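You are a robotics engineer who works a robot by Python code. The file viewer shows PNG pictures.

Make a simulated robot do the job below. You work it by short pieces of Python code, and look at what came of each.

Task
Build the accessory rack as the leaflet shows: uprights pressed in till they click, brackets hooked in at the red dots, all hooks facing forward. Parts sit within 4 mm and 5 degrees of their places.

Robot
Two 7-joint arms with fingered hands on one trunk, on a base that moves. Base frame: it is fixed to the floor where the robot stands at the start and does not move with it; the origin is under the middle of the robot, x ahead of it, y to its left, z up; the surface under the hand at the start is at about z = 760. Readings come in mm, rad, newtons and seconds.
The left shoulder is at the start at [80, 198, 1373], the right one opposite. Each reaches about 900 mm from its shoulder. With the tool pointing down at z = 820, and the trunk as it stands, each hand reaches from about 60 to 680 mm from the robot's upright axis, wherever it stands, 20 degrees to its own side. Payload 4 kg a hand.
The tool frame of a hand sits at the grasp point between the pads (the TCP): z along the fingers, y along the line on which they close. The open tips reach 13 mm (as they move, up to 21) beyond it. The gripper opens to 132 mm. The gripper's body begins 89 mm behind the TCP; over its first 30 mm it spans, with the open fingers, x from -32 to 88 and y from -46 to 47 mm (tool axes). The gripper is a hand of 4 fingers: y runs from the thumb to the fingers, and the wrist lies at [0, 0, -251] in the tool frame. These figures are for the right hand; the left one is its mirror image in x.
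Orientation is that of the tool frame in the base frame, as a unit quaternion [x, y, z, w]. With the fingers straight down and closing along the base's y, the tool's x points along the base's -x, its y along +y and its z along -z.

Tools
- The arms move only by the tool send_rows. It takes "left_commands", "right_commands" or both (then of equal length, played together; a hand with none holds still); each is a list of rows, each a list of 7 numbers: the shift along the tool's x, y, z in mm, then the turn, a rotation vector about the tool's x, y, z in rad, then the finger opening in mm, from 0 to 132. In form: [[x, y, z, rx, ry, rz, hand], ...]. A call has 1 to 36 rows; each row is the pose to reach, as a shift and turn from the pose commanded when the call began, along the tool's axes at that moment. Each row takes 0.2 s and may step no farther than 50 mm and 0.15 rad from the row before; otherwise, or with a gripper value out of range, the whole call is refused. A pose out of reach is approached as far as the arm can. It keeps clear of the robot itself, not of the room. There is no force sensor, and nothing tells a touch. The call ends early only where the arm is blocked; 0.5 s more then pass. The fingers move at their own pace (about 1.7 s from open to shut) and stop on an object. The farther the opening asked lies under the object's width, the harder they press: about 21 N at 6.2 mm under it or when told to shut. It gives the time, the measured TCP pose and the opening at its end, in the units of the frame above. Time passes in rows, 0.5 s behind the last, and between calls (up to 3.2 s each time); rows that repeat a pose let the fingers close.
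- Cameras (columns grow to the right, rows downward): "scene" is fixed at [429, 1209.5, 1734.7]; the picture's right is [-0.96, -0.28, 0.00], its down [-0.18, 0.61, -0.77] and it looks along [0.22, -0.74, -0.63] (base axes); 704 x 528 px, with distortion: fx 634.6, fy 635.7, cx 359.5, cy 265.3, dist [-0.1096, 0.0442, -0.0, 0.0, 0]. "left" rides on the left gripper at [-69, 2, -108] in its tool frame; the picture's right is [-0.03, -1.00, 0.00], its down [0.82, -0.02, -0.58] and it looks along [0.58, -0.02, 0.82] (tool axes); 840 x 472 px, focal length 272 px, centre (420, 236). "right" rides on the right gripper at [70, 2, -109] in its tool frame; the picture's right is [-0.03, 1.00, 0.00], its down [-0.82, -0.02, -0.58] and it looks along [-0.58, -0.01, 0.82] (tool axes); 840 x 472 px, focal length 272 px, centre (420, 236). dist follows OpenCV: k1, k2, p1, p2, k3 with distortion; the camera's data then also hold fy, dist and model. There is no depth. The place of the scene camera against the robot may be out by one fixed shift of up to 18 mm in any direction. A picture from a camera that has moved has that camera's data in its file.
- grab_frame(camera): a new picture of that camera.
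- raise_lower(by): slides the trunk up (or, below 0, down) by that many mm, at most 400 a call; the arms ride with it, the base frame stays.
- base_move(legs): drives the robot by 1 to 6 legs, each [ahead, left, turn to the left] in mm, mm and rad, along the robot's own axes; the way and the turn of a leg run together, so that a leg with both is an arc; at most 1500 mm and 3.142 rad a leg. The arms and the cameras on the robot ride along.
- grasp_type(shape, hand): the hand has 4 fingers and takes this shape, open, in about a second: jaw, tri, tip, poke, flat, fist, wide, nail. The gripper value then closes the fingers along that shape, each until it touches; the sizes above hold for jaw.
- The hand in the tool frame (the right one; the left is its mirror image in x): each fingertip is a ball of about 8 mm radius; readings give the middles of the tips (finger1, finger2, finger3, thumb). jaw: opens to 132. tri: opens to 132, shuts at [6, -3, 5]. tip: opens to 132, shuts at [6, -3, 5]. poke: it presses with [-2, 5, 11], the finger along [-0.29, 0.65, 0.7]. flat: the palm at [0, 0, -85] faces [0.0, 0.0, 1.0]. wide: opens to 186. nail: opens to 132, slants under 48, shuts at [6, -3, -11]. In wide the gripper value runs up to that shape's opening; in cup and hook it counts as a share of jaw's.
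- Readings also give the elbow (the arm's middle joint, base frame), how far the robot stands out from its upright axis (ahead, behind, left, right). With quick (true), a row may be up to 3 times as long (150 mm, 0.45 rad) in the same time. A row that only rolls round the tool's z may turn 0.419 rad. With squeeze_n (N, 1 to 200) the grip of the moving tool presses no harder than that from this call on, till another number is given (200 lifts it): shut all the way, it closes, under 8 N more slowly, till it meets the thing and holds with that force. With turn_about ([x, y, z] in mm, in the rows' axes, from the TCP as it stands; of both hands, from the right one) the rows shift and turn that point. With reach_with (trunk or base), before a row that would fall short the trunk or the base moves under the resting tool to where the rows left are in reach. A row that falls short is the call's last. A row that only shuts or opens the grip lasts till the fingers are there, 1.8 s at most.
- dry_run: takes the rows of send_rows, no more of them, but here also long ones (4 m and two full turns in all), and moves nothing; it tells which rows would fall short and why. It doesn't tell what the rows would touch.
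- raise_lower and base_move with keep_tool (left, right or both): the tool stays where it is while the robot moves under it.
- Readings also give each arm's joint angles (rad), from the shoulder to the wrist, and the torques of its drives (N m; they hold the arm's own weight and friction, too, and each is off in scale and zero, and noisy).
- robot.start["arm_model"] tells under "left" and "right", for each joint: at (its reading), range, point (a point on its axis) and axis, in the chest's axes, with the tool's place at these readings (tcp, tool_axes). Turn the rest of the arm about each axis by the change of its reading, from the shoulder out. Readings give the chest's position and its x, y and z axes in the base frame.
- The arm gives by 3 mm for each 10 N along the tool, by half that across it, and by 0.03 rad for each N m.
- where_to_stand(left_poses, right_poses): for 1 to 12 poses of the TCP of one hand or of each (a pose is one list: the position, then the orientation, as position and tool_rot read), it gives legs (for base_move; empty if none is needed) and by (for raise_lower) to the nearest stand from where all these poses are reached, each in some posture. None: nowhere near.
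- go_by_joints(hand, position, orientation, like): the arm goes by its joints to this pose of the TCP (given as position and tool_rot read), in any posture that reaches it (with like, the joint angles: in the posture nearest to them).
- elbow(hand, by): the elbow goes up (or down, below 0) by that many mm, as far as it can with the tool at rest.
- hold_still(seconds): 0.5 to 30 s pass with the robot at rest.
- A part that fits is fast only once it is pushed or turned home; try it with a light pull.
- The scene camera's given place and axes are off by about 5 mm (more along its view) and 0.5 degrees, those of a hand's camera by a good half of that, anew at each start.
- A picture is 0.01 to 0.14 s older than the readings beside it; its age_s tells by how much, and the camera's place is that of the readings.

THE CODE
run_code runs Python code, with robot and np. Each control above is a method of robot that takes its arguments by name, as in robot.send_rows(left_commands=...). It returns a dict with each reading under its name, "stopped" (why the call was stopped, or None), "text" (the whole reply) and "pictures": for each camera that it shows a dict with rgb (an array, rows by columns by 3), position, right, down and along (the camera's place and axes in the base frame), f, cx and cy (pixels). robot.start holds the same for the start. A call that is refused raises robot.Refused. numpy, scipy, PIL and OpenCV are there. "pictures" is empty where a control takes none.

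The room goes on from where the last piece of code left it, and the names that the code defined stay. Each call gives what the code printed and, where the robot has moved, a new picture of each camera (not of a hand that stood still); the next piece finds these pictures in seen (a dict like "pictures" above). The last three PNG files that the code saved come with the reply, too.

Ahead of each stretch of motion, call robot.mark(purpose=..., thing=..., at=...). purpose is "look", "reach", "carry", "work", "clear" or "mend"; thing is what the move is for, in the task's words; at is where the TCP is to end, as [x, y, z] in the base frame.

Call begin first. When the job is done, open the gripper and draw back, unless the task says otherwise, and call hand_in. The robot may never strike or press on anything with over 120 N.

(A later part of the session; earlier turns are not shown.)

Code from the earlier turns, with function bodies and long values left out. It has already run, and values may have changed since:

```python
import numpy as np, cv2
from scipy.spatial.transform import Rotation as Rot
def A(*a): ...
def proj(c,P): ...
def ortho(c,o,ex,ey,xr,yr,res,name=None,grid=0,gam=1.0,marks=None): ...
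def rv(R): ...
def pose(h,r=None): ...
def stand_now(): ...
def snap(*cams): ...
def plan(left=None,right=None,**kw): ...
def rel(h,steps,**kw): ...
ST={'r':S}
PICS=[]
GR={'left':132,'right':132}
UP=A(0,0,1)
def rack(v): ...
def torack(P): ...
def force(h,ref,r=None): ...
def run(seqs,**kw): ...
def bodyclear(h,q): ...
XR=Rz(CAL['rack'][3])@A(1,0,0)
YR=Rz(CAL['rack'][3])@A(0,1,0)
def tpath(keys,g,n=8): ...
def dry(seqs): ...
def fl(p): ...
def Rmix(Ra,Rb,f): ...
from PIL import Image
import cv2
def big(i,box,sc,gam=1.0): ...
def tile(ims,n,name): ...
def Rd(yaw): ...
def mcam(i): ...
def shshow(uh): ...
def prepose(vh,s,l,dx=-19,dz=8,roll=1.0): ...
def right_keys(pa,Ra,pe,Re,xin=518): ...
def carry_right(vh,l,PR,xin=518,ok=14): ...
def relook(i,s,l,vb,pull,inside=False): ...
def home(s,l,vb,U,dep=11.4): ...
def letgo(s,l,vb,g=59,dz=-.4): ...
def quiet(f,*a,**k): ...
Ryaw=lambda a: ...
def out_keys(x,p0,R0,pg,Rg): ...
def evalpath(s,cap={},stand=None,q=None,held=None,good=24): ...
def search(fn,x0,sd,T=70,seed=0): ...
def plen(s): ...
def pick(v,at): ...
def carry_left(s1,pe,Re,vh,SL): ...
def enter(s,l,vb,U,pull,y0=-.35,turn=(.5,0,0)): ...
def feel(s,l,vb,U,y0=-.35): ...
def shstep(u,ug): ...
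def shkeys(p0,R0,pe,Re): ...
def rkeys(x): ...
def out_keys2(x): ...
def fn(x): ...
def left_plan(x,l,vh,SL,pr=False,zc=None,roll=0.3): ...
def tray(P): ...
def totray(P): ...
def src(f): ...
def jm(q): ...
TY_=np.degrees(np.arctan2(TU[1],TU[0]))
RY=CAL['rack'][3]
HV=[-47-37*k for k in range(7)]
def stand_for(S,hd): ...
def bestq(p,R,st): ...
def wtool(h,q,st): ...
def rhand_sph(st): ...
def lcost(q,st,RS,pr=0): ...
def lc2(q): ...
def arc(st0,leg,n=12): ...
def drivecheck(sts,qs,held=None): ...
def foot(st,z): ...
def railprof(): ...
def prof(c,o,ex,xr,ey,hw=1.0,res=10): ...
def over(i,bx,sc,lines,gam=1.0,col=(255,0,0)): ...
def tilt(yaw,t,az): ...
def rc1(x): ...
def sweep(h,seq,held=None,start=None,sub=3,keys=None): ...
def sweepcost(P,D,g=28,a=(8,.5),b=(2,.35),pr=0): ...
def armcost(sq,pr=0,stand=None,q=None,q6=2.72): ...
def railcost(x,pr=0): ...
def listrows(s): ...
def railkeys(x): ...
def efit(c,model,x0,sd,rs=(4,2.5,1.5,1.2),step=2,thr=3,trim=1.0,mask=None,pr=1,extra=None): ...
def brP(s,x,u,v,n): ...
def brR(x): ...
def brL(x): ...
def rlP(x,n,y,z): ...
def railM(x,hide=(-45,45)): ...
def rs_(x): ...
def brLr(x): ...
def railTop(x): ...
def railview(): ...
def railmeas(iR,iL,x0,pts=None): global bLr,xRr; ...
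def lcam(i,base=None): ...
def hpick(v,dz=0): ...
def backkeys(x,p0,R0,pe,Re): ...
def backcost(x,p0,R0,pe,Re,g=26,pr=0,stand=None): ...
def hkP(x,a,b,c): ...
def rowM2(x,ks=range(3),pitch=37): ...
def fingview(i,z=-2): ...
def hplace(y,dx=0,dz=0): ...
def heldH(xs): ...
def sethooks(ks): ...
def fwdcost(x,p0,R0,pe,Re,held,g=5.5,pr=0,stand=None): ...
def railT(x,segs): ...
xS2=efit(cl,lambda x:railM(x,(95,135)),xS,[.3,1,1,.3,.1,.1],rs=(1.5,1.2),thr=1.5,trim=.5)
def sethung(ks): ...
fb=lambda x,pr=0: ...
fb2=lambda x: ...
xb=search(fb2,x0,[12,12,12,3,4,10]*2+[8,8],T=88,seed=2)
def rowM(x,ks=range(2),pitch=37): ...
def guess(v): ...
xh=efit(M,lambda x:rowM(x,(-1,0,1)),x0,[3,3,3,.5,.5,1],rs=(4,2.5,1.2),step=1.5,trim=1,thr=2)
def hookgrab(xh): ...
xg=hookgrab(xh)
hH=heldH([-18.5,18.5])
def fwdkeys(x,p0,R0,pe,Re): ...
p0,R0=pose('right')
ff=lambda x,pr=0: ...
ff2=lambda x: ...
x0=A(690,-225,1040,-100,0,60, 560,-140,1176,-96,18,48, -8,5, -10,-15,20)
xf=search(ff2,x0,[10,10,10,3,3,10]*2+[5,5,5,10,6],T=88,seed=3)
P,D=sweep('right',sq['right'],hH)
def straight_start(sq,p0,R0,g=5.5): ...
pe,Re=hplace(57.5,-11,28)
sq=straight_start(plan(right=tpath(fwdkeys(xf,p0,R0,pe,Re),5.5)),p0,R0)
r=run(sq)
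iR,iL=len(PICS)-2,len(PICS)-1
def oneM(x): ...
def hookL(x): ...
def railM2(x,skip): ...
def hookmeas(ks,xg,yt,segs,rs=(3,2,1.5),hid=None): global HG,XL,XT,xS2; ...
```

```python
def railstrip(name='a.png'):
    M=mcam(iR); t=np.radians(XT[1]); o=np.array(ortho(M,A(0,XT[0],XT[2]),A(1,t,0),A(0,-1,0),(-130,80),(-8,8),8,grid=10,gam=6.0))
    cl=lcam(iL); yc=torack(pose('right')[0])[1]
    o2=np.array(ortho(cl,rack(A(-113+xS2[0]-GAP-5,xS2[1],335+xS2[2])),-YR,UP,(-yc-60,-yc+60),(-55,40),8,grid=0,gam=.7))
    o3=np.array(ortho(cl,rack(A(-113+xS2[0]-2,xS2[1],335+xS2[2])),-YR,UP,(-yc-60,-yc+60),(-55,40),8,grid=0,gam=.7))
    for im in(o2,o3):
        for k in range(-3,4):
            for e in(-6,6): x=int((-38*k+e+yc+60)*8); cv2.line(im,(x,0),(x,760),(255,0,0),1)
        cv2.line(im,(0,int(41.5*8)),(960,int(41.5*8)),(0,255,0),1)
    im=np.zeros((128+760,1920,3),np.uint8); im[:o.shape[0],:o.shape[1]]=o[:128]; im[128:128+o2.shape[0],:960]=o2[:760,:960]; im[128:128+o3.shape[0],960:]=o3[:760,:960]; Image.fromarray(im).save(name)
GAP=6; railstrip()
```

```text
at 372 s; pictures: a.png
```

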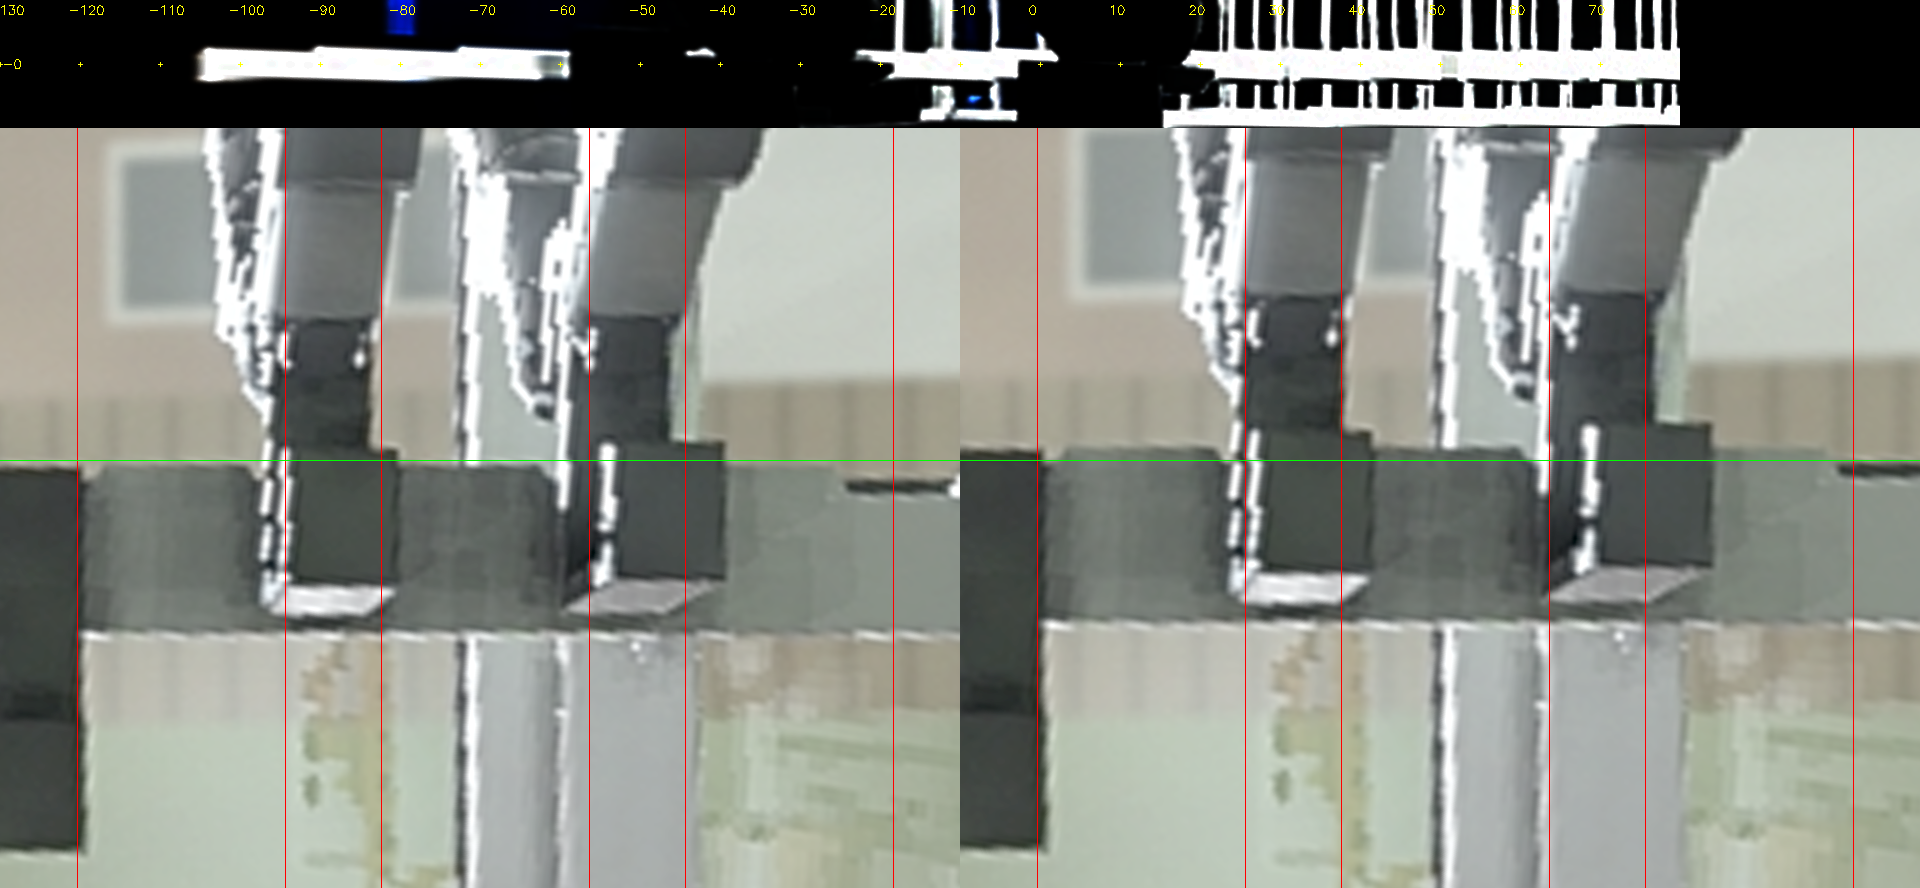

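```python
ref=ST['r']
r=rel('right',[(5.9*XR-1.9*YR-9*UP,.2*UP,5.5)])
_=snap('right','left'); iR,iL=len(PICS)-2,len(PICS)-1
hookmeas((2,1),xg,1.2,[(-102,-72),(32,48),(48,66)],hid=125); GAP=0; railstrip('b.png')
tile([big(iR,(390,130,470,330),6,.7)],1,'c.png')
```

```text
right p [ 541.2  134.1 1114.9] err [3.94 3.5  1.46] rot deg [ 0.08 -0.09 -0.39] w 8.1
pic 285 right
pic 286 left
notch 2 tool [-17.9   1.3  -6.7  -0.    0.   -2.7] | forward of rail 0.8 left of notch 0.3 (bottom -1.4) above seat 24.6 by arm 21.8
notch 1 tool [18.9  1.1 -6.8 -2.  -0.2 -1.4] | forward of rail 1.3 left of notch 0.9 (bottom -0.4) above seat 24.7 by arm 21.9
rail in tool [ 0.43 -0.29 13.66] rail [-0.65 -2.05 -0.47  0.06  0.18  0.12]
at 373 s; pictures: scene, right, a.png, b.png, c.png
```

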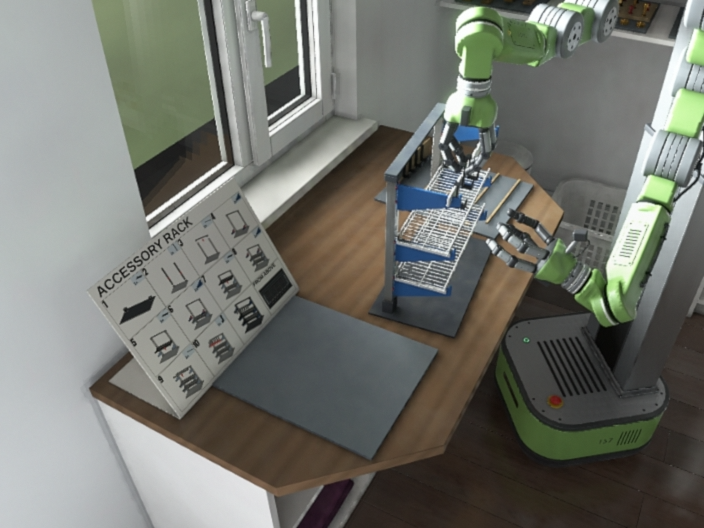

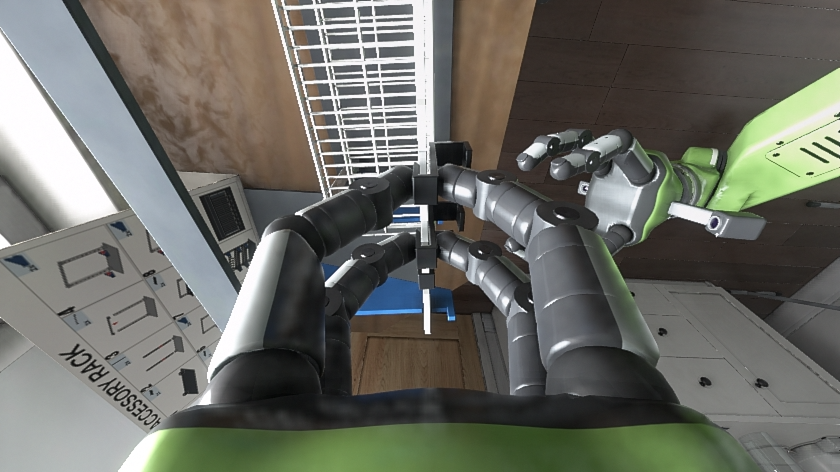

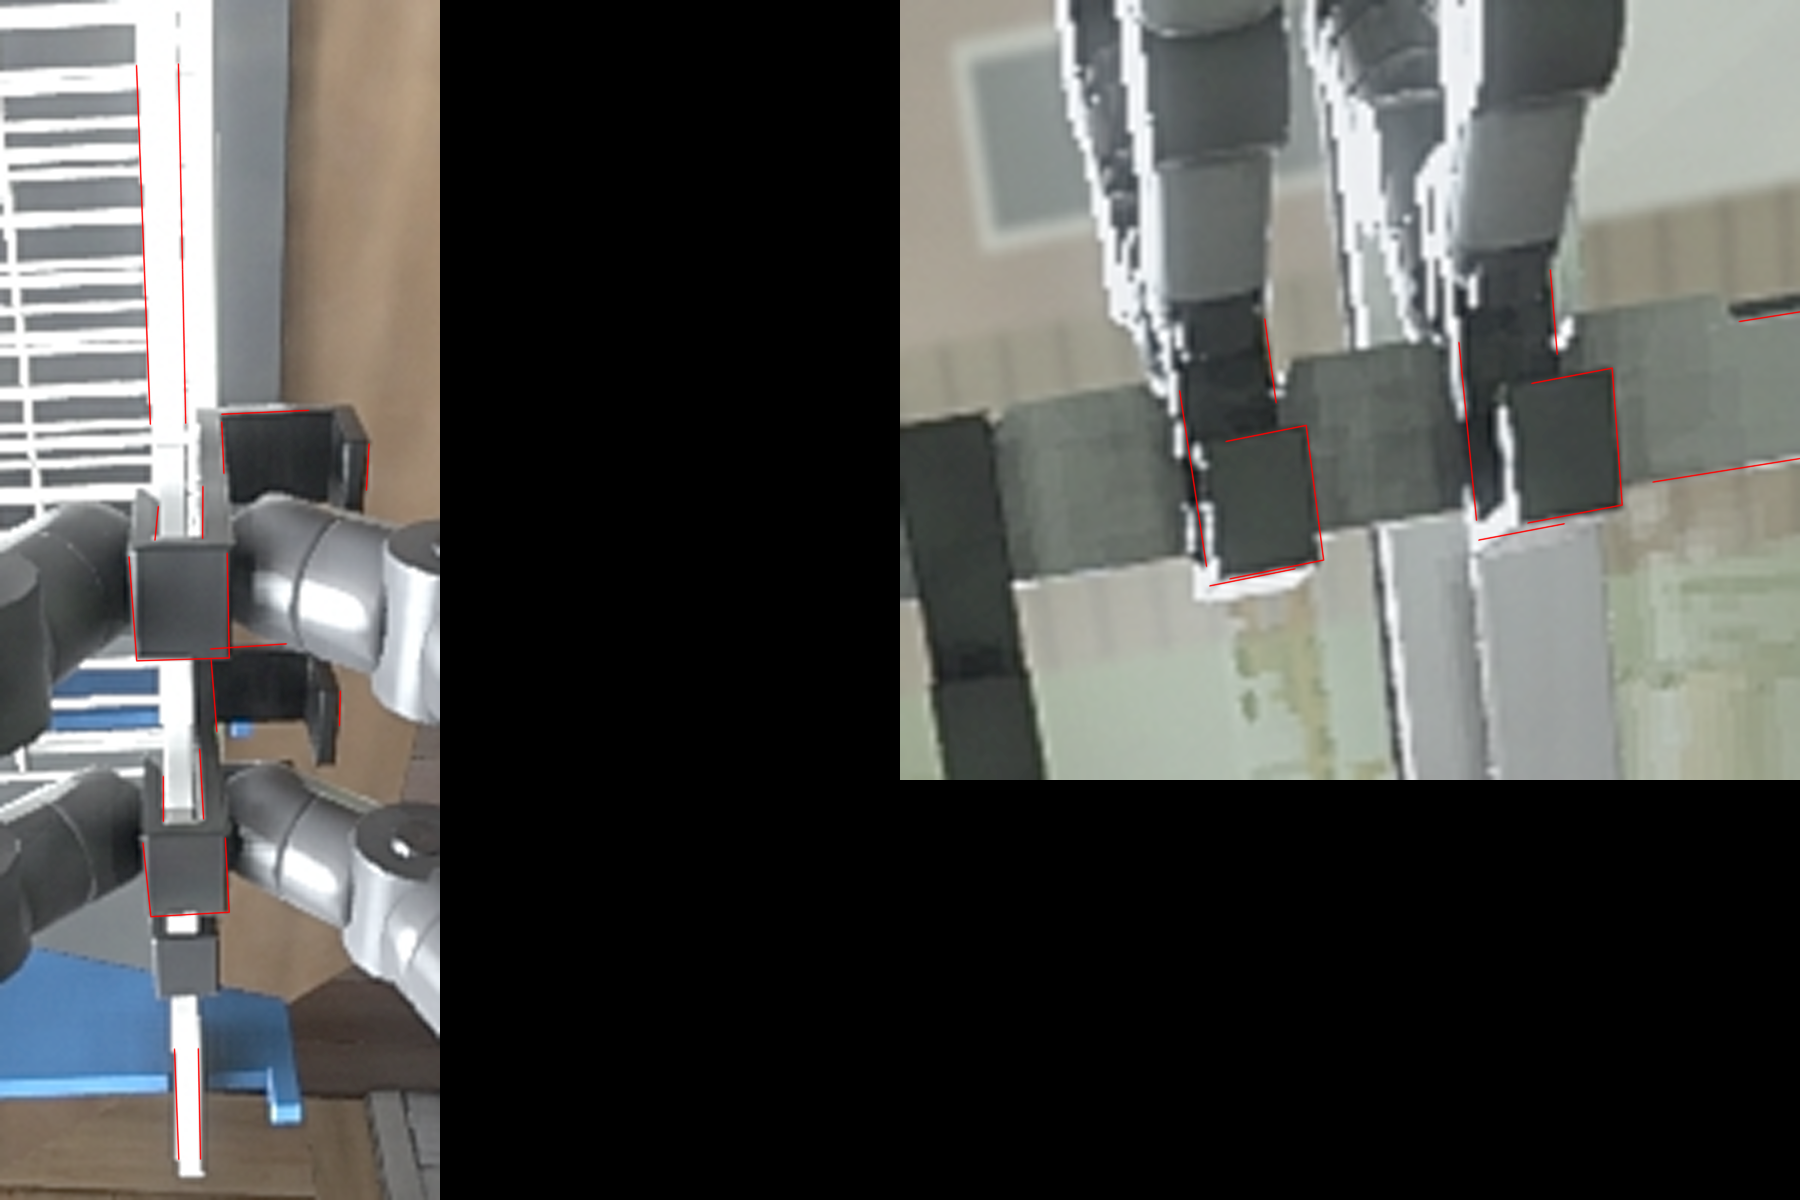

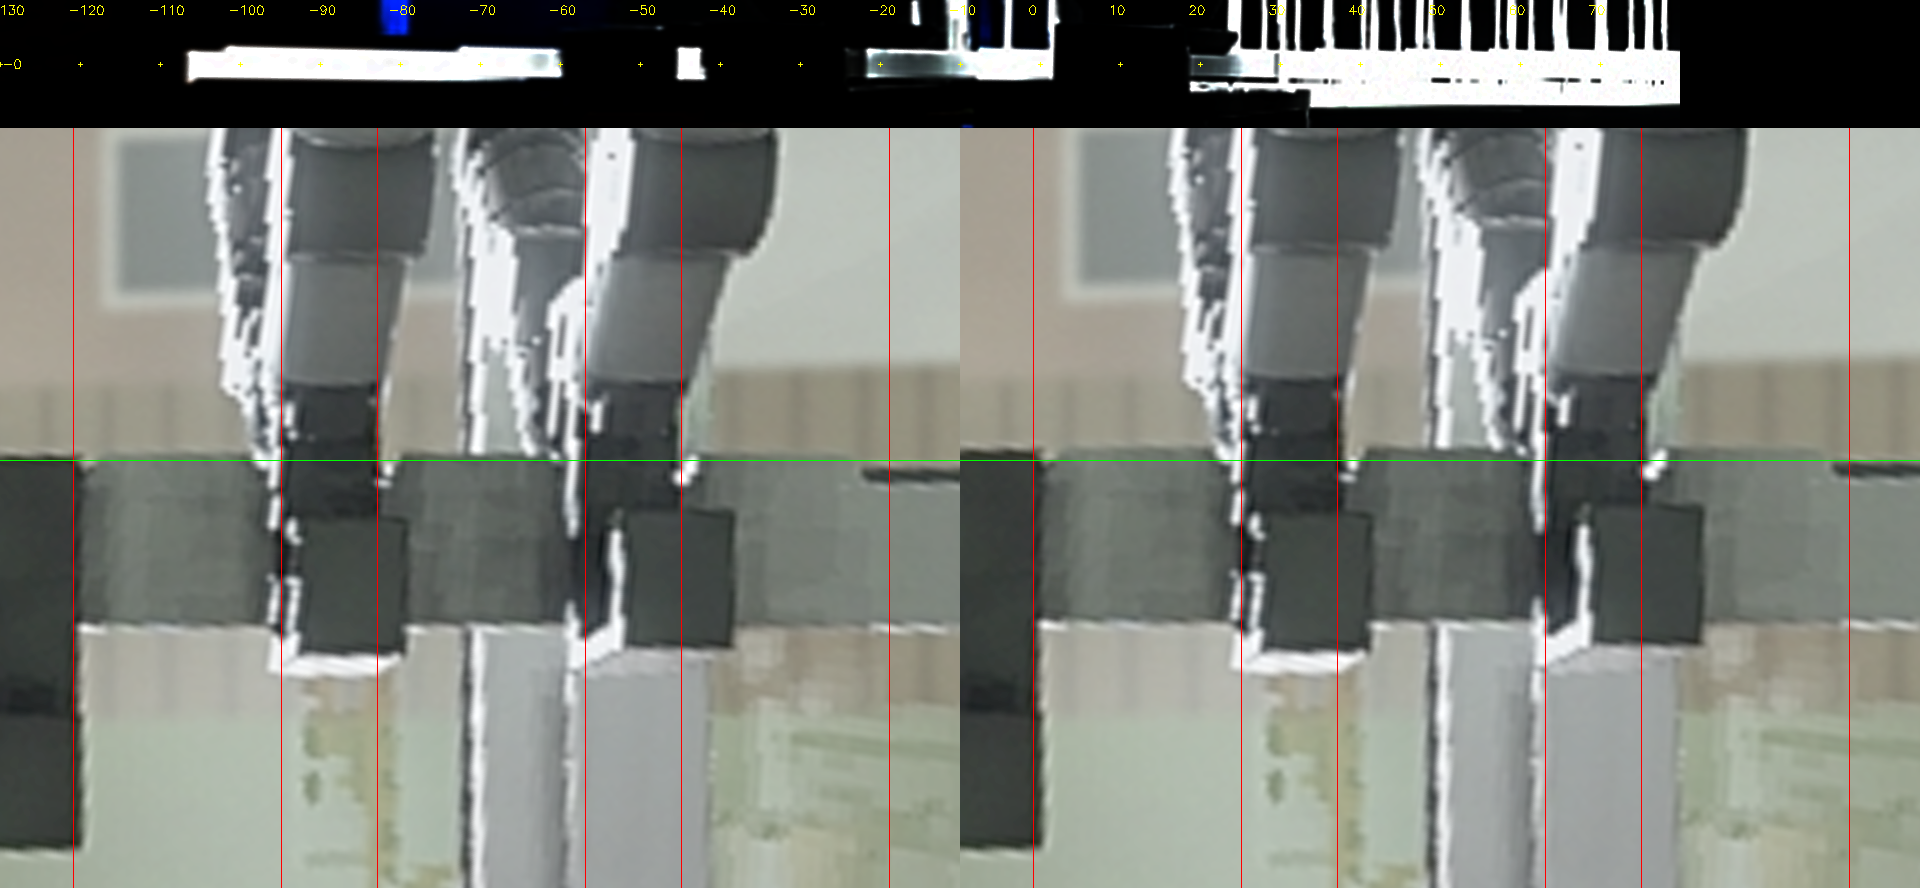

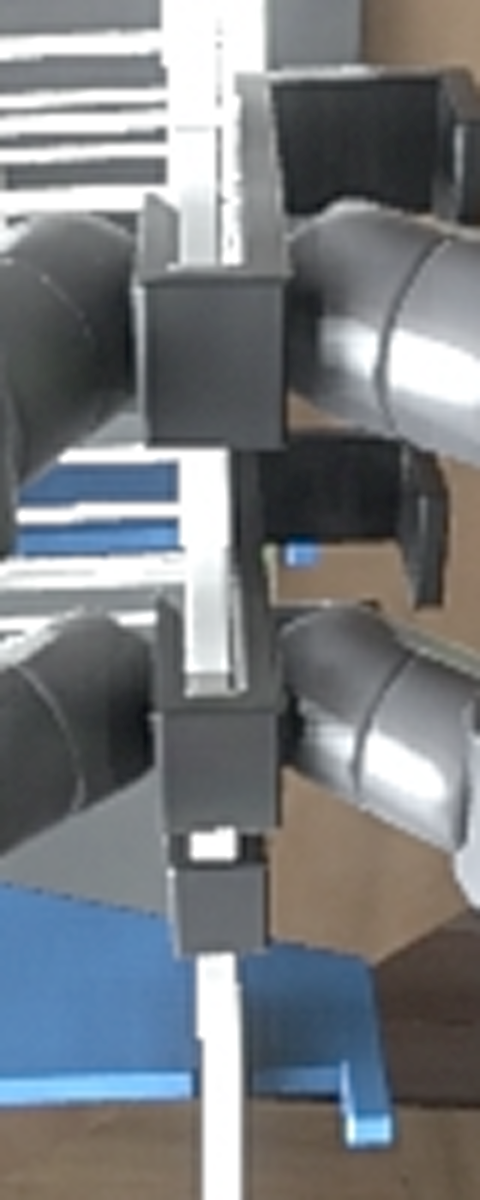

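```python
d=.9*XR-.2*YR
r=rel('right',[(d-3*UP,0*UP,5.5),(d-12*UP,0*UP,5.5),(d-21.6*UP,0*UP,5.5)])
print(force('right',ref),np.round(torack(pose('right')[0]),1),r['right_fingertips'])
_=snap('right','left'); iR,iL=len(PICS)-2,len(PICS)-1
XT[2]=torack(pose('right')[0])[2]-335; railstrip('b.png'); tile([big(iR,(390,130,470,330),6,.7)],1,'c.png')
```

```text
right p [ 541.7  133.1 1092.2] err [3.57 2.81 0.36] rot deg [ 0.08 -0.09 -0.39] w 8.2
[ 0.6 -0.6  1.  -0.1  0.2 -0. ] [-114.1   56.3  326. ] [[18.2, 11.1, 3.9], [-18.0, 11.9, 4.7], [-18.1, -11.3, 4.4], [18.0, -10.8, 5.6]]
pic 287 right
pic 288 left
at 374 s; pictures: scene, right, b.png, c.png
```

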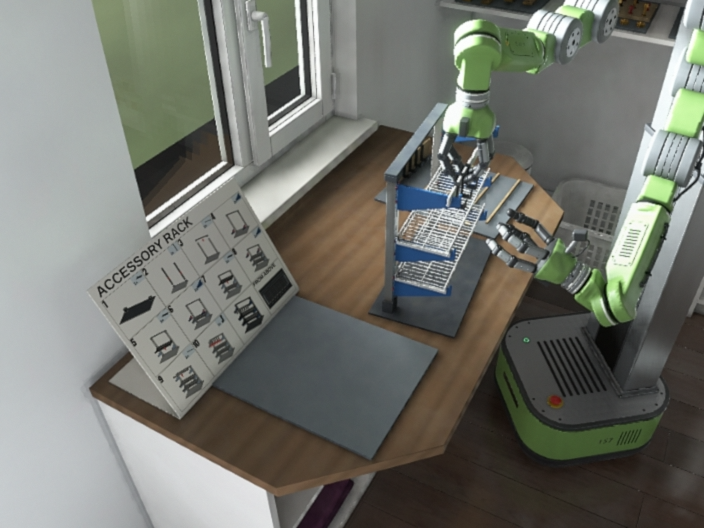

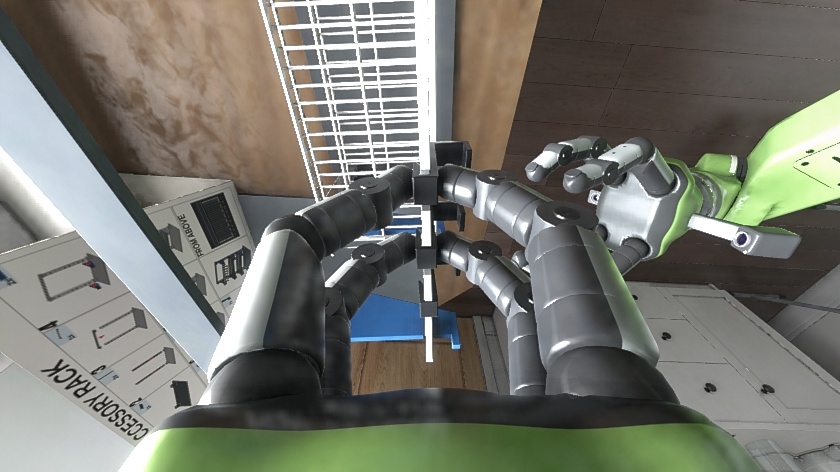

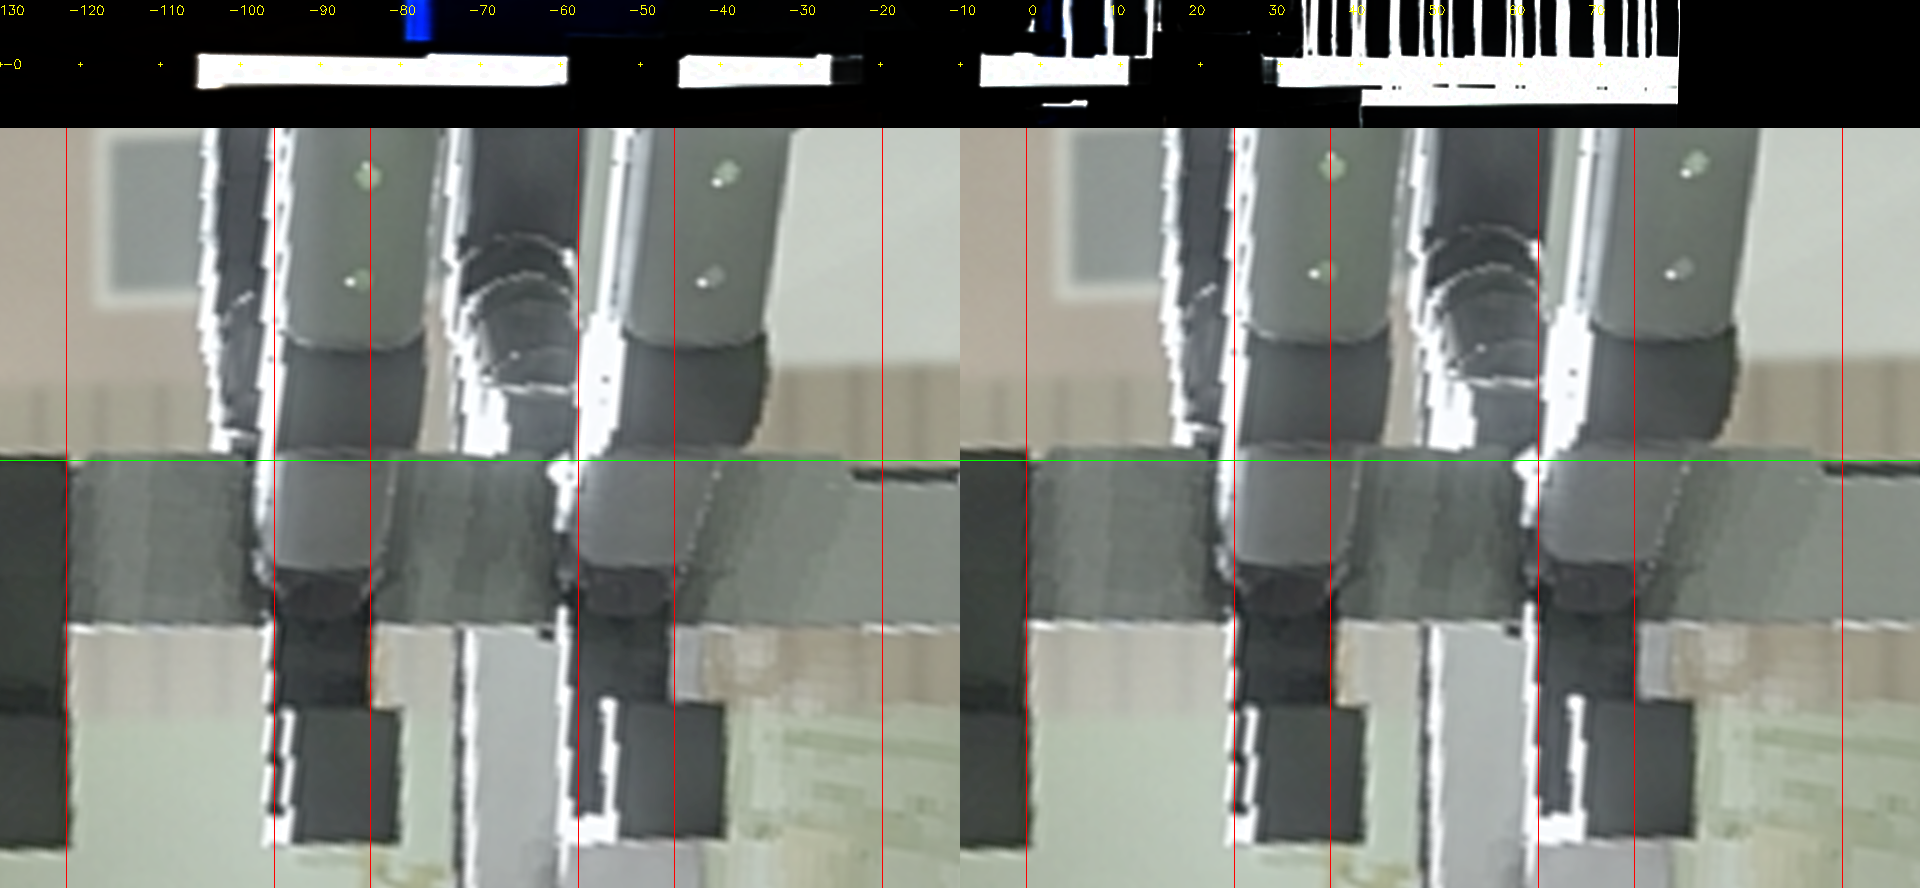

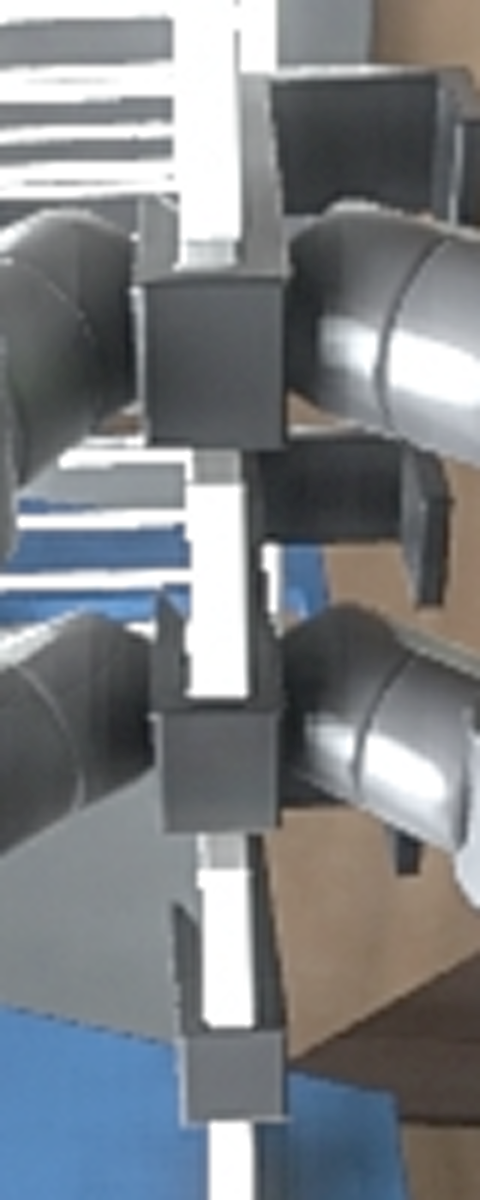

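```python
sethung([2,1]); st=stand_now()
for t in (0,6,9,12):
    for dz in (0,28):
        p,R=hplace(-95,-11*(dz>0),dz); R=tilt(RY-90,t,RY+90); q=bestq(p,R,st); print(t,dz,None if q is None else (np.round(q,2).tolist(),round(bodyclear('right',q))))
p0,R0=pose('right'); pe,Re=hpick(-139.5,30); GR['right']=26
x0=xb.copy(); x0[7]-=25; x0[12]=-12; x0[13]=20
fb=lambda x,pr=0: backcost(x,p0,R0,pe,Re,pr=pr)
fb2=lambda x: fb(x)+max(0,-x[10])**2*.5
print(fb(x0,1)); xb3=search(fb2,x0,[12,12,12,3,4,10]*2+[8,8],T=80,seed=2); fb(xb3,1)
sq=plan(right=tpath(backkeys(xb3,p0,R0,pe,Re),26)); listrows(sq['right']); GR['right']=5.5
```

```text
0 0 ([-0.58, -0.21, 1.58, 0.6, 2.09, 2.59, 0.08], 78)
0 28 ([-0.61, -0.19, 1.59, 0.65, 1.89, 2.82, -0.1], 80)
6 0 ([-0.56, -0.31, 1.54, 0.8, 2.19, 2.52, 0.13], 76)
6 28 ([-0.58, -0.29, 1.57, 0.83, 2.05, 2.69, 0.01], 78)
9 0 ([-0.54, -0.35, 1.51, 0.9, 2.25, 2.48, 0.16], 75)
9 28 ([-0.57, -0.34, 1.56, 0.91, 2.14, 2.62, 0.07], 77)
12 0 ([-0.53, -0.39, 1.48, 1.0, 2.31, 2.44, 0.18], 74)
12 28 ([-0.55, -0.4, 1.56, 0.98, 2.22, 2.55, 0.13], 76)
mid-way: ['hand/upR 36@8', 'hand/bar 28@8', 'hand/br-12 30@8', 'hand/railS 32@8', 'hand/hk2 38@2', 'hand/hk1 35@2']
right rows 20 {'err': 0.08, 'dq': 0.26, 'q6': 1.82, 'lim': 0.07} q [ 0.35  0.13  0.62  0.75  2.57  1.82 -0.23]
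  clear: right/finger/hk1 3@0; right/finger/hk2 3@0; right/finger/railS 12@0; right/finger/hooks 13@19; right/column 21@11; right/finger/board 21@19; right/finger/hk3 28@0; arms 98@(0, 'finger', 'finger')
549.068830195458
tries 158 cost 403.8 [546.99, -82.14, 1155.19, -99.45, 14.5, 71.31, 650.22, -219.18, 1024.31, -105.46, -4.36, 55.06, -3.46, 31.05]
mid-way: ['hand/upR 32@8', 'hand/bar 25@8', 'hand/br-12 26@8', 'hand/railS 31@8', 'hand/hk2 38@2', 'hand/hk1 35@2']
right rows 20 {'err': 0.06, 'dq': 0.25, 'q6': 1.8, 'lim': 0.12} q [ 0.35  0.11  0.67  0.71  2.58  1.8  -0.22]
  clear: right/finger/hk1 2@0; right/finger/hk2 3@0; right/finger/railS 12@0; right/finger/hooks 13@19; right/finger/board 21@19; right/column 27@11; right/finger/bar 28@8; right/finger/hk3 28@0; right/finger/br-12 28@7; arms 98@(0, 'finger', 'finger')
[ 541.  130. 1116.] [-114.   53.  350.] -97 0 26
[ 540.  108. 1147.] [-113.   31.  381.] -97 2 26
[ 540.   77. 1168.] [-110.    1.  401.] -97 5 26
[ 539.   39. 1176.] [-106.  -37.  409.] -97 8 26
[ 540.    0. 1175.] [-100.  -76.  408.] -98 11 26
[ 543.  -39. 1168.] [ -93. -114.  402.] -98 13 26
[ 547.  -76. 1156.] [ -85. -151.  390.] -99 14 26
[ 555. -111. 1140.] [ -73. -185.  373.] -100 14 26
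[ 568. -142. 1119.] [ -57. -214.  352.] -102 10 26
[ 585. -167. 1094.] [ -36. -237.  328.] -103 6 26
[ 607. -188. 1068.] [ -13. -255.  302.] -104 1 26
[ 631. -206. 1043.] [  14. -270.  277.] -105 3 26
[ 657. -224. 1019.] [  42. -285.  252.] -105 5 26
[ 684. -241.  995.] [  70. -299.  229.] -106 5 26
[ 709. -260.  971.] [  98. -315.  205.] -105 4 26
[ 732. -280.  946.] [ 122. -333.  179.] -105 2 26
[ 749. -302.  917.] [ 142. -352.  151.] -105 1 26
[ 758. -323.  889.] [ 154. -372.  122.] -105 0 26
[ 762. -341.  862.] [ 159. -389.   96.] -105 0 26
[ 762. -349.  851.] [ 160. -397.   85.] -105 0 26
at 374 s; pictures: none, as the robot has not moved
```

```python
def goback(xb,pe,Re,v,ks=(-1,0,1)):
    global iR,iL,xh,r
    p0,R0=pose('right'); robot.mark(purpose='clear',thing='hooks',at=fl(p0+24*UP))
    r=rel('right',[(0*UP,0*UP,26)])
    robot.mark(purpose='reach',thing='hooks',at=fl(pe-30*UP))
    p0,R0=pose('right'); sq=plan(right=tpath(backkeys(xb,p0,R0,pe,Re),26))
    r=run(sq); print(np.round(r['right_joint angles'],2),np.round(totray(pose('right')[0]),1))
    _=snap('right','left'); iR,iL=len(PICS)-2,len(PICS)-1
    M=mcam(iR); x0=guess(v); x0[3:]=np.degrees(rv(pose('right')[1].T@Rd(TY_-90))); print(x0)
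    xh=efit(M,lambda x:rowM(x,ks),x0,[3,3,3,.5,.5,1],rs=(5,2.5,1.2),step=1.5,trim=1,thr=2)
    tile([over(M,(390,20,480,280),4,[s[:2] for s in rowM(xh,ks)],.6),big(iL,(330,20,680,180),2.8,.7)],2,'a.png')
goback(xb3,pe,Re,HV[3])
```

```text
right p [ 541.5  133.3 1092.5] err [3.37 3.01 0.66] rot deg [ 0.08 -0.09 -0.39] w 26.3
right err [-0.03 -0.45  2.  ] rot deg [-0.14  0.18  0.36] w 26.7
[ 0.35  0.1   0.68  0.71  2.57  1.82 -0.23] [ 163.6 -139.9  853. ]
pic 289 right
pic 290 left
[17.97  0.13 28.36  0.14 -0.18  0.36]
fit [16.96  2.87 26.38  1.18 -0.23 -0.09] sd [0.08 0.05 0.18 0.7  0.1  0.12] n 131 rms 1.38
at 380 s; pictures: scene, right, a.png
```

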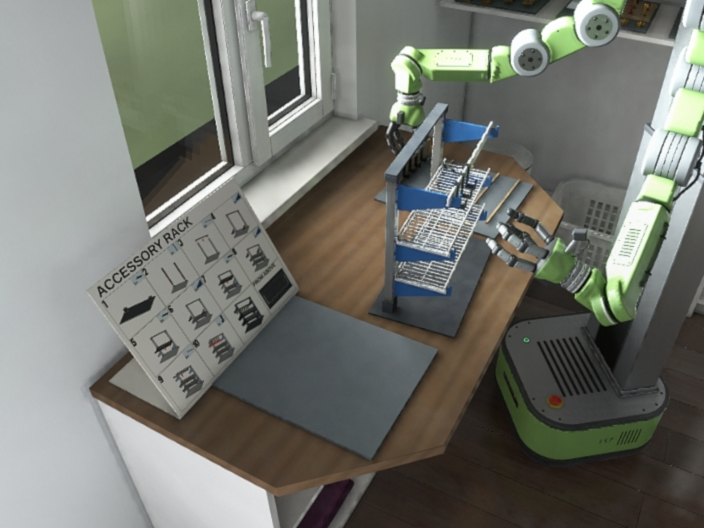

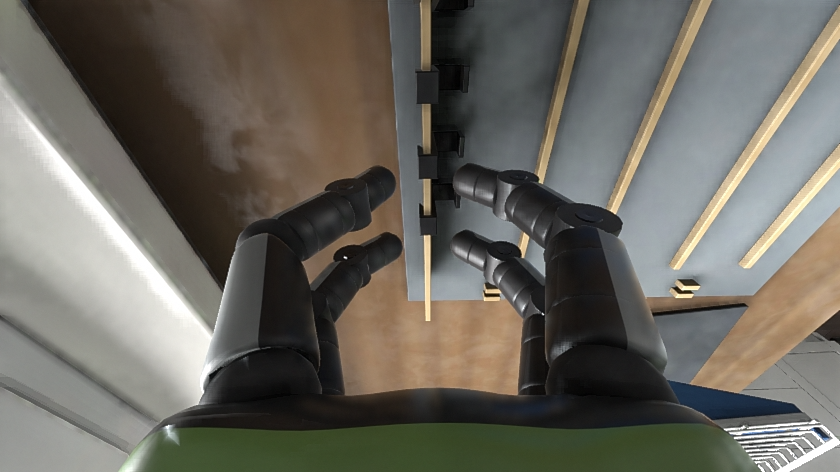

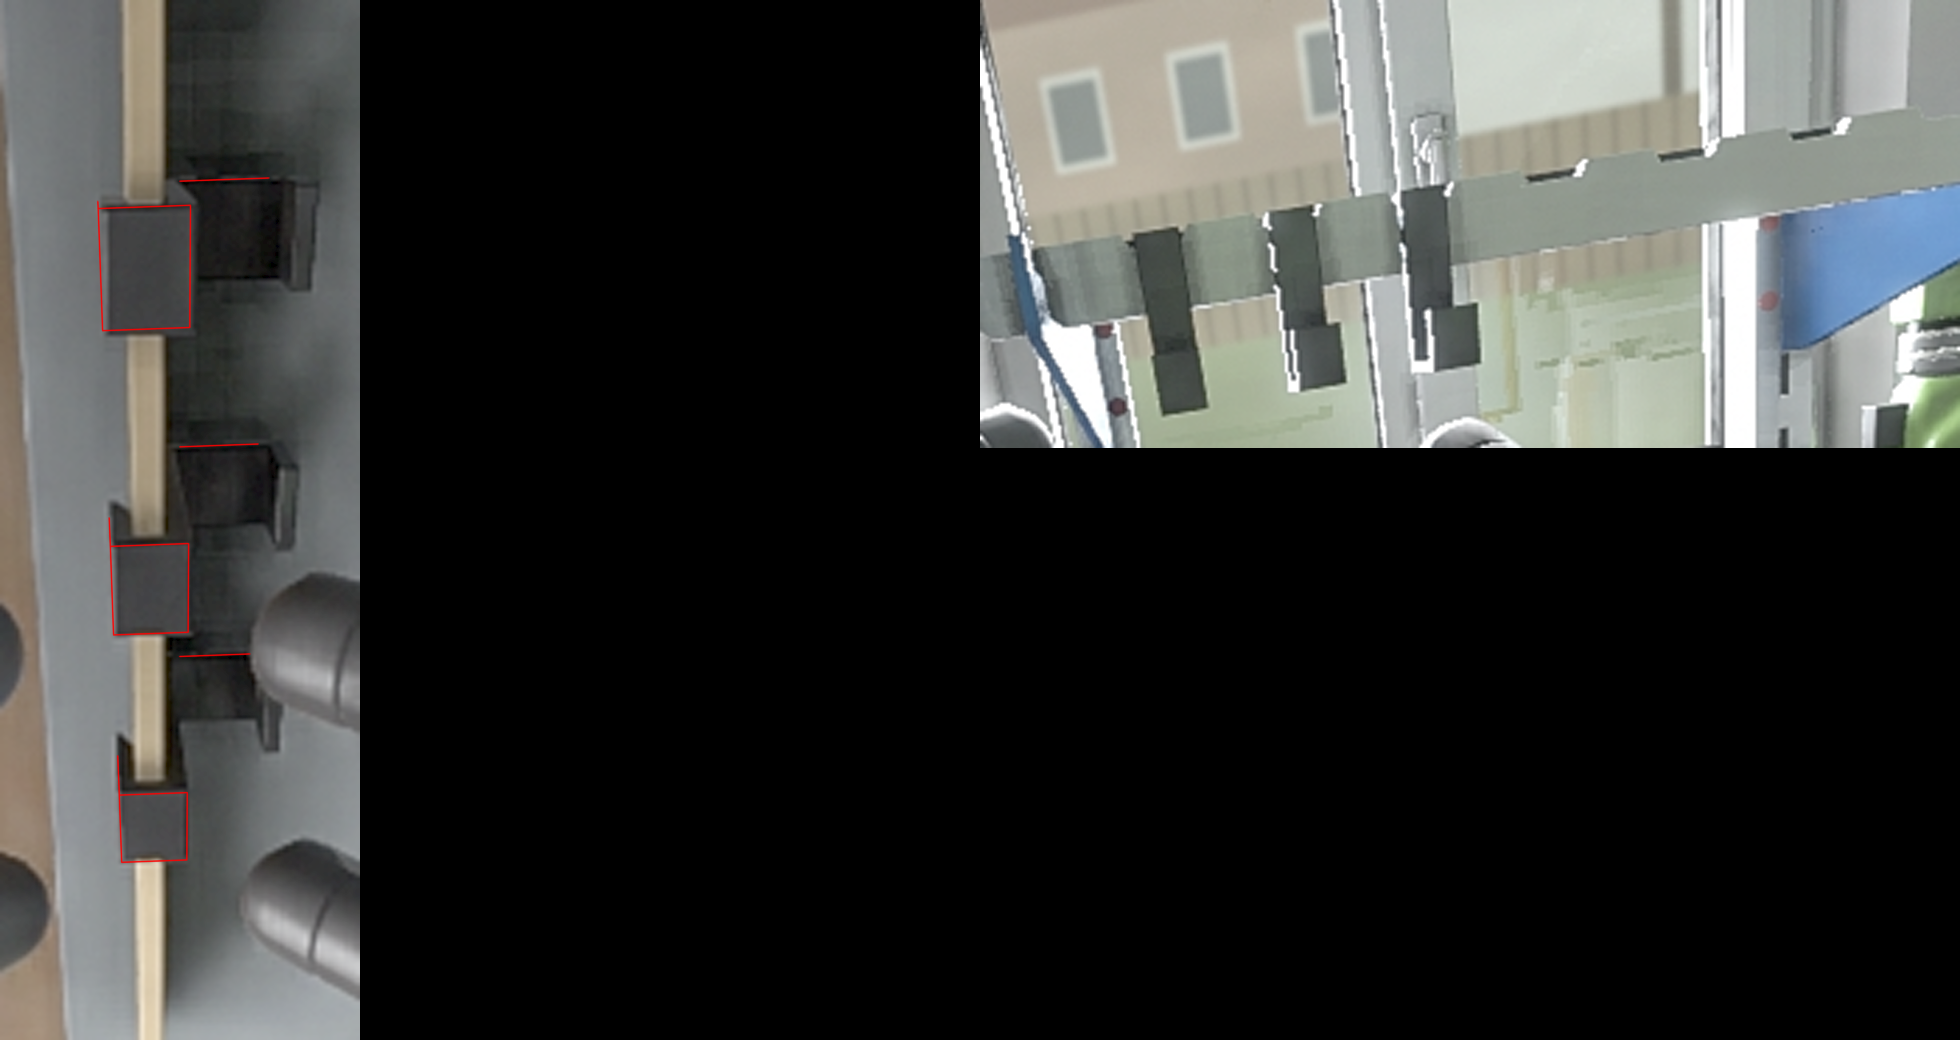

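```python
xg=hookgrab(xh)
sethooks(range(4,6)); p0,R0=pose('right'); pe,Re=hplace(-19,-12,28)
ff=lambda x,pr=0: fwdcost(x,p0,R0,pe,Re,hH,pr=pr); ff2=lambda x: ff(x)+max(0,-x[14]-18)*3
x0=xf.copy(); x0[1]-=20; x0[12]=-10; x0[13]=15; x0[7]-=15
print(ff(x0,1)); xf3=search(ff2,x0,[10,10,10,3,3,10]*2+[5,5,5,10,6],T=75,seed=3); print(ff(xf3,1))
sq=straight_start(plan(right=tpath(fwdkeys(xf3,p0,R0,pe,Re),5.5)),p0,R0); listrows(sq['right'])
P,D=sweep('right',sq['right'],hH); print({k:(round(d.min()),round(d.argmin()/3)) for k,d in D.items() if d.min()<24})
```

```text
[ -1.62   1.91 -32.28] [0.   0.   0.09]
right p [ 761.3 -348.3  819.6] err [ 0.79 -1.36  0.88] rot deg [-0.14  0.18  0.27] w 11.0
[ 162.6 -139.2  819.6] [[17.8, 11.3, 4.4], [-18.3, 10.9, 3.9], [-18.5, -10.9, 4.5], [17.9, -12.6, 3.9]] 11.0
pic 291 right
fit [18.85  0.51 -6.1   0.07 -0.41 -0.66] sd [0.1  0.04 0.18 0.47 0.09 0.11] n 132 rms 1.46
mid-way: ['held/bar 39@11', 'held/br-12 30@14', 'held/board 15@2', 'held/railS 22@17', 'held/hooks 37@2']
right rows 20 {'err': 0.07, 'dq': 0.2, 'q6': 1.78, 'lim': 0.03} q [-0.67  0.24  1.17  0.63  1.91  2.79 -0.01]
  clear: right/finger/railS 8@19; right/finger/board 8@0; right/column 24@8; right/finger/hooks 26@0; right/finger/hk1 29@19; arms 120@(19, 'finger', 'finger')
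602.9647111906042
tries 130 cost 349.1 [674.88, -193.31, 1003.72, -90.54, -1.02, 37.35, 558.15, -115.0, 1173.86, -103.09, 22.66, 52.74, -18.88, 25.13, -7.72, 3.02, 30.21]
mid-way: ['hand/upR 38@11', 'hand/bar 32@11', 'hand/board 39@2', 'held/upR 29@11', 'held/bar 24@11', 'held/br-12 22@12', 'held/board 16@2', 'held/railS 22@17', 'held/hooks 39@2']
right rows 20 {'err': 0.04, 'dq': 0.2, 'q6': 1.78, 'lim': 0.15} q [-0.67  0.23  1.24  0.54  2.    2.69  0.08]
  clear: right/finger/railS 8@19; right/finger/board 8@0; right/finger/hooks 26@0; right/column 28@8; right/finger/hk1 29@19; arms 120@(19, 'finger', 'finger')
349.12794667077173
[ 761. -348.  834.] [ 160. -397.   67.] -105 0 6
[ 761. -348.  854.] [ 160. -397.   87.] -105 0 6
[ 749. -332.  875.] [ 146. -382.  108.] -104 0 6
[ 735. -309.  901.] [ 129. -361.  135.] -102 1 6
[ 720. -282.  924.] [ 111. -335.  158.] -100 1 6
[ 706. -253.  946.] [  94. -308.  180.] -96 2 6
[ 693. -225.  970.] [  78. -282.  204.] -93 2 6
[ 679. -201.  997.] [  60. -260.  230.] -91 2 6
[ 662. -185. 1027.] [  42. -246.  261.] -91 1 6
[ 643. -175. 1059.] [  22. -238.  293.] -92 6 6
[ 623. -168. 1092.] [   1. -234.  325.] -94 11 6
[ 601. -159. 1123.] [ -21. -227.  356.] -97 16 6
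[ 580. -142. 1150.] [ -44. -213.  383.] -99 20 6
[ 561. -117. 1170.] [ -66. -189.  404.] -101 23 6
[ 546.  -84. 1182.] [ -85. -159.  416.] -102 22 6
[ 533.  -48. 1187.] [-102. -124.  421.] -102 21 6
[ 524.  -10. 1187.] [-116.  -88.  421.] -101 18 6
[ 517.   25. 1178.] [-126.  -54.  412.] -100 14 6
[ 515.   51. 1160.] [-131.  -29.  393.] -99 8 6
[ 518.   60. 1135.] [-129.  -19.  369.] -97 2 6
[ 522.   57. 1122.] [-125.  -21.  356.] -97 0 6
{('hand', 'board'): (0, 0), ('hand', 'railS'): (8, 21), ('hand', 'hooks'): (23, 0), ('held', 'table'): (20, 0), ('held', 'tray'): (13, 0), ('held', 'bar'): (24, 12), ('held', 'br-12'): (22, 13), ('held', 'board'): (-6, 0), ('held', 'railS'): (7, 21), ('held', 'hk1'): (22, 20)}
at 382 s; pictures: scene, right, a.png
```

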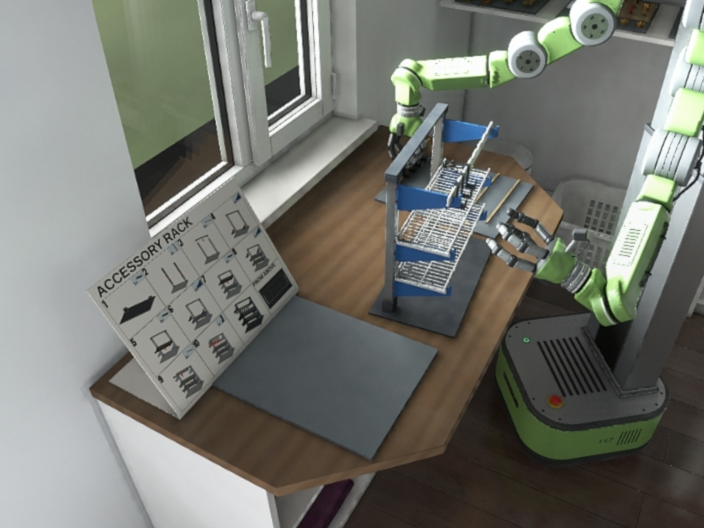

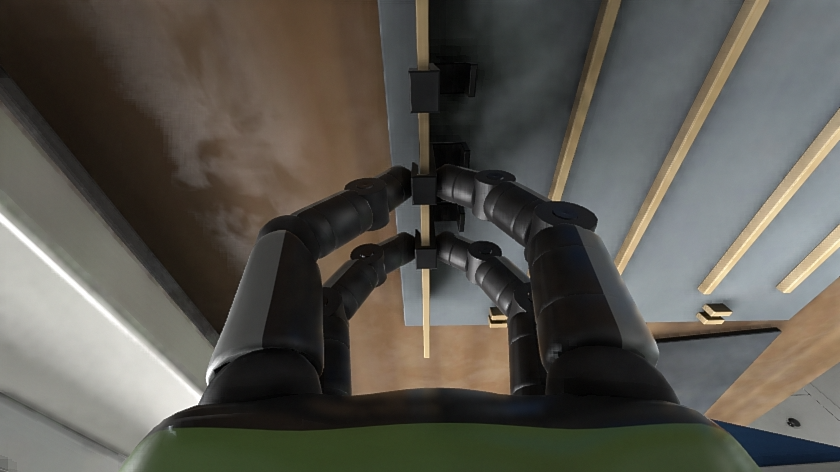

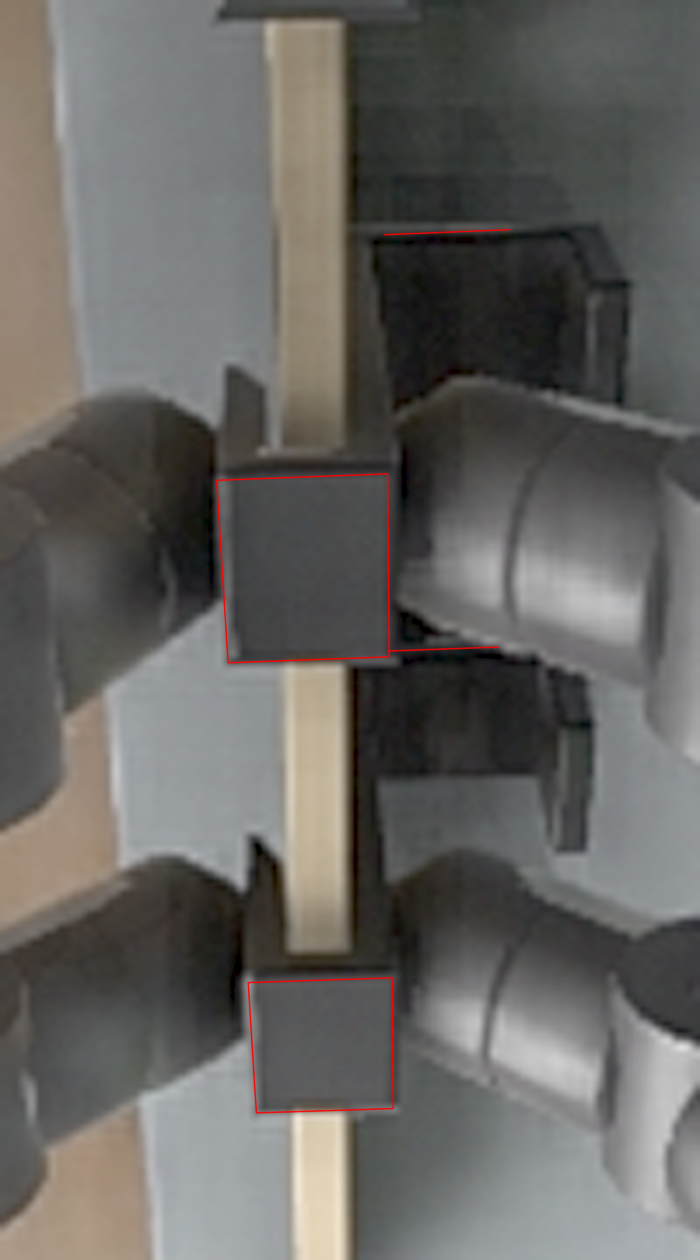

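```python
dry(sq); robot.mark(purpose='carry',thing='hooks',at=fl(hplace(-19)[0]))
r=run(sq); print(np.round(r['right_joint angles'],2),np.round(torack(pose('right')[0]),1),r['right_fingertips'])
_=snap('right','left'); iR,iL=len(PICS)-2,len(PICS)-1
yt=torack(pose('right')[0])[0]+114.3; print(yt)
hookmeas((0,-1),xg,yt,[(-175,-150),(32,48),(48,66)],rs=(5,2.5,1.5),hid=125); GAP=HG[0][1]-XT[0]; railstrip('b.png')
```

```text
DRY ['every row is in reach']
right err [ 2.39  2.01 -0.54] rot deg [ 0.39 -0.27 -0.35] w 10.8
[-0.67  0.21  1.28  0.5   2.06  2.62  0.15] [-123.   -19.   355.7] [[18.2, 10.2, 3.6], [-17.9, 10.5, 4.4], [-18.5, -10.9, 4.5], [17.9, -12.6, 3.9]]
pic 292 right
pic 293 left
-8.658322127249363
notch 0 tool [-18.3   0.9  -6.6   0.4   0.8   0.2] | forward of rail 7.8 left of notch -1.2 (bottom -0.2) above seat 29.1 by arm 28.8
notch -1 tool [18.7  0.3 -6.4 -1.6 -0.1 -0.7] | forward of rail 8.1 left of notch 0.5 (bottom -0.2) above seat 30.7 by arm 28.6
rail in tool [-7.21 -0.5  20.66] rail [-0.86 -1.61 -0.63  0.05  0.17  0.1 ]
at 387 s; pictures: scene, right, a.png, b.png
```

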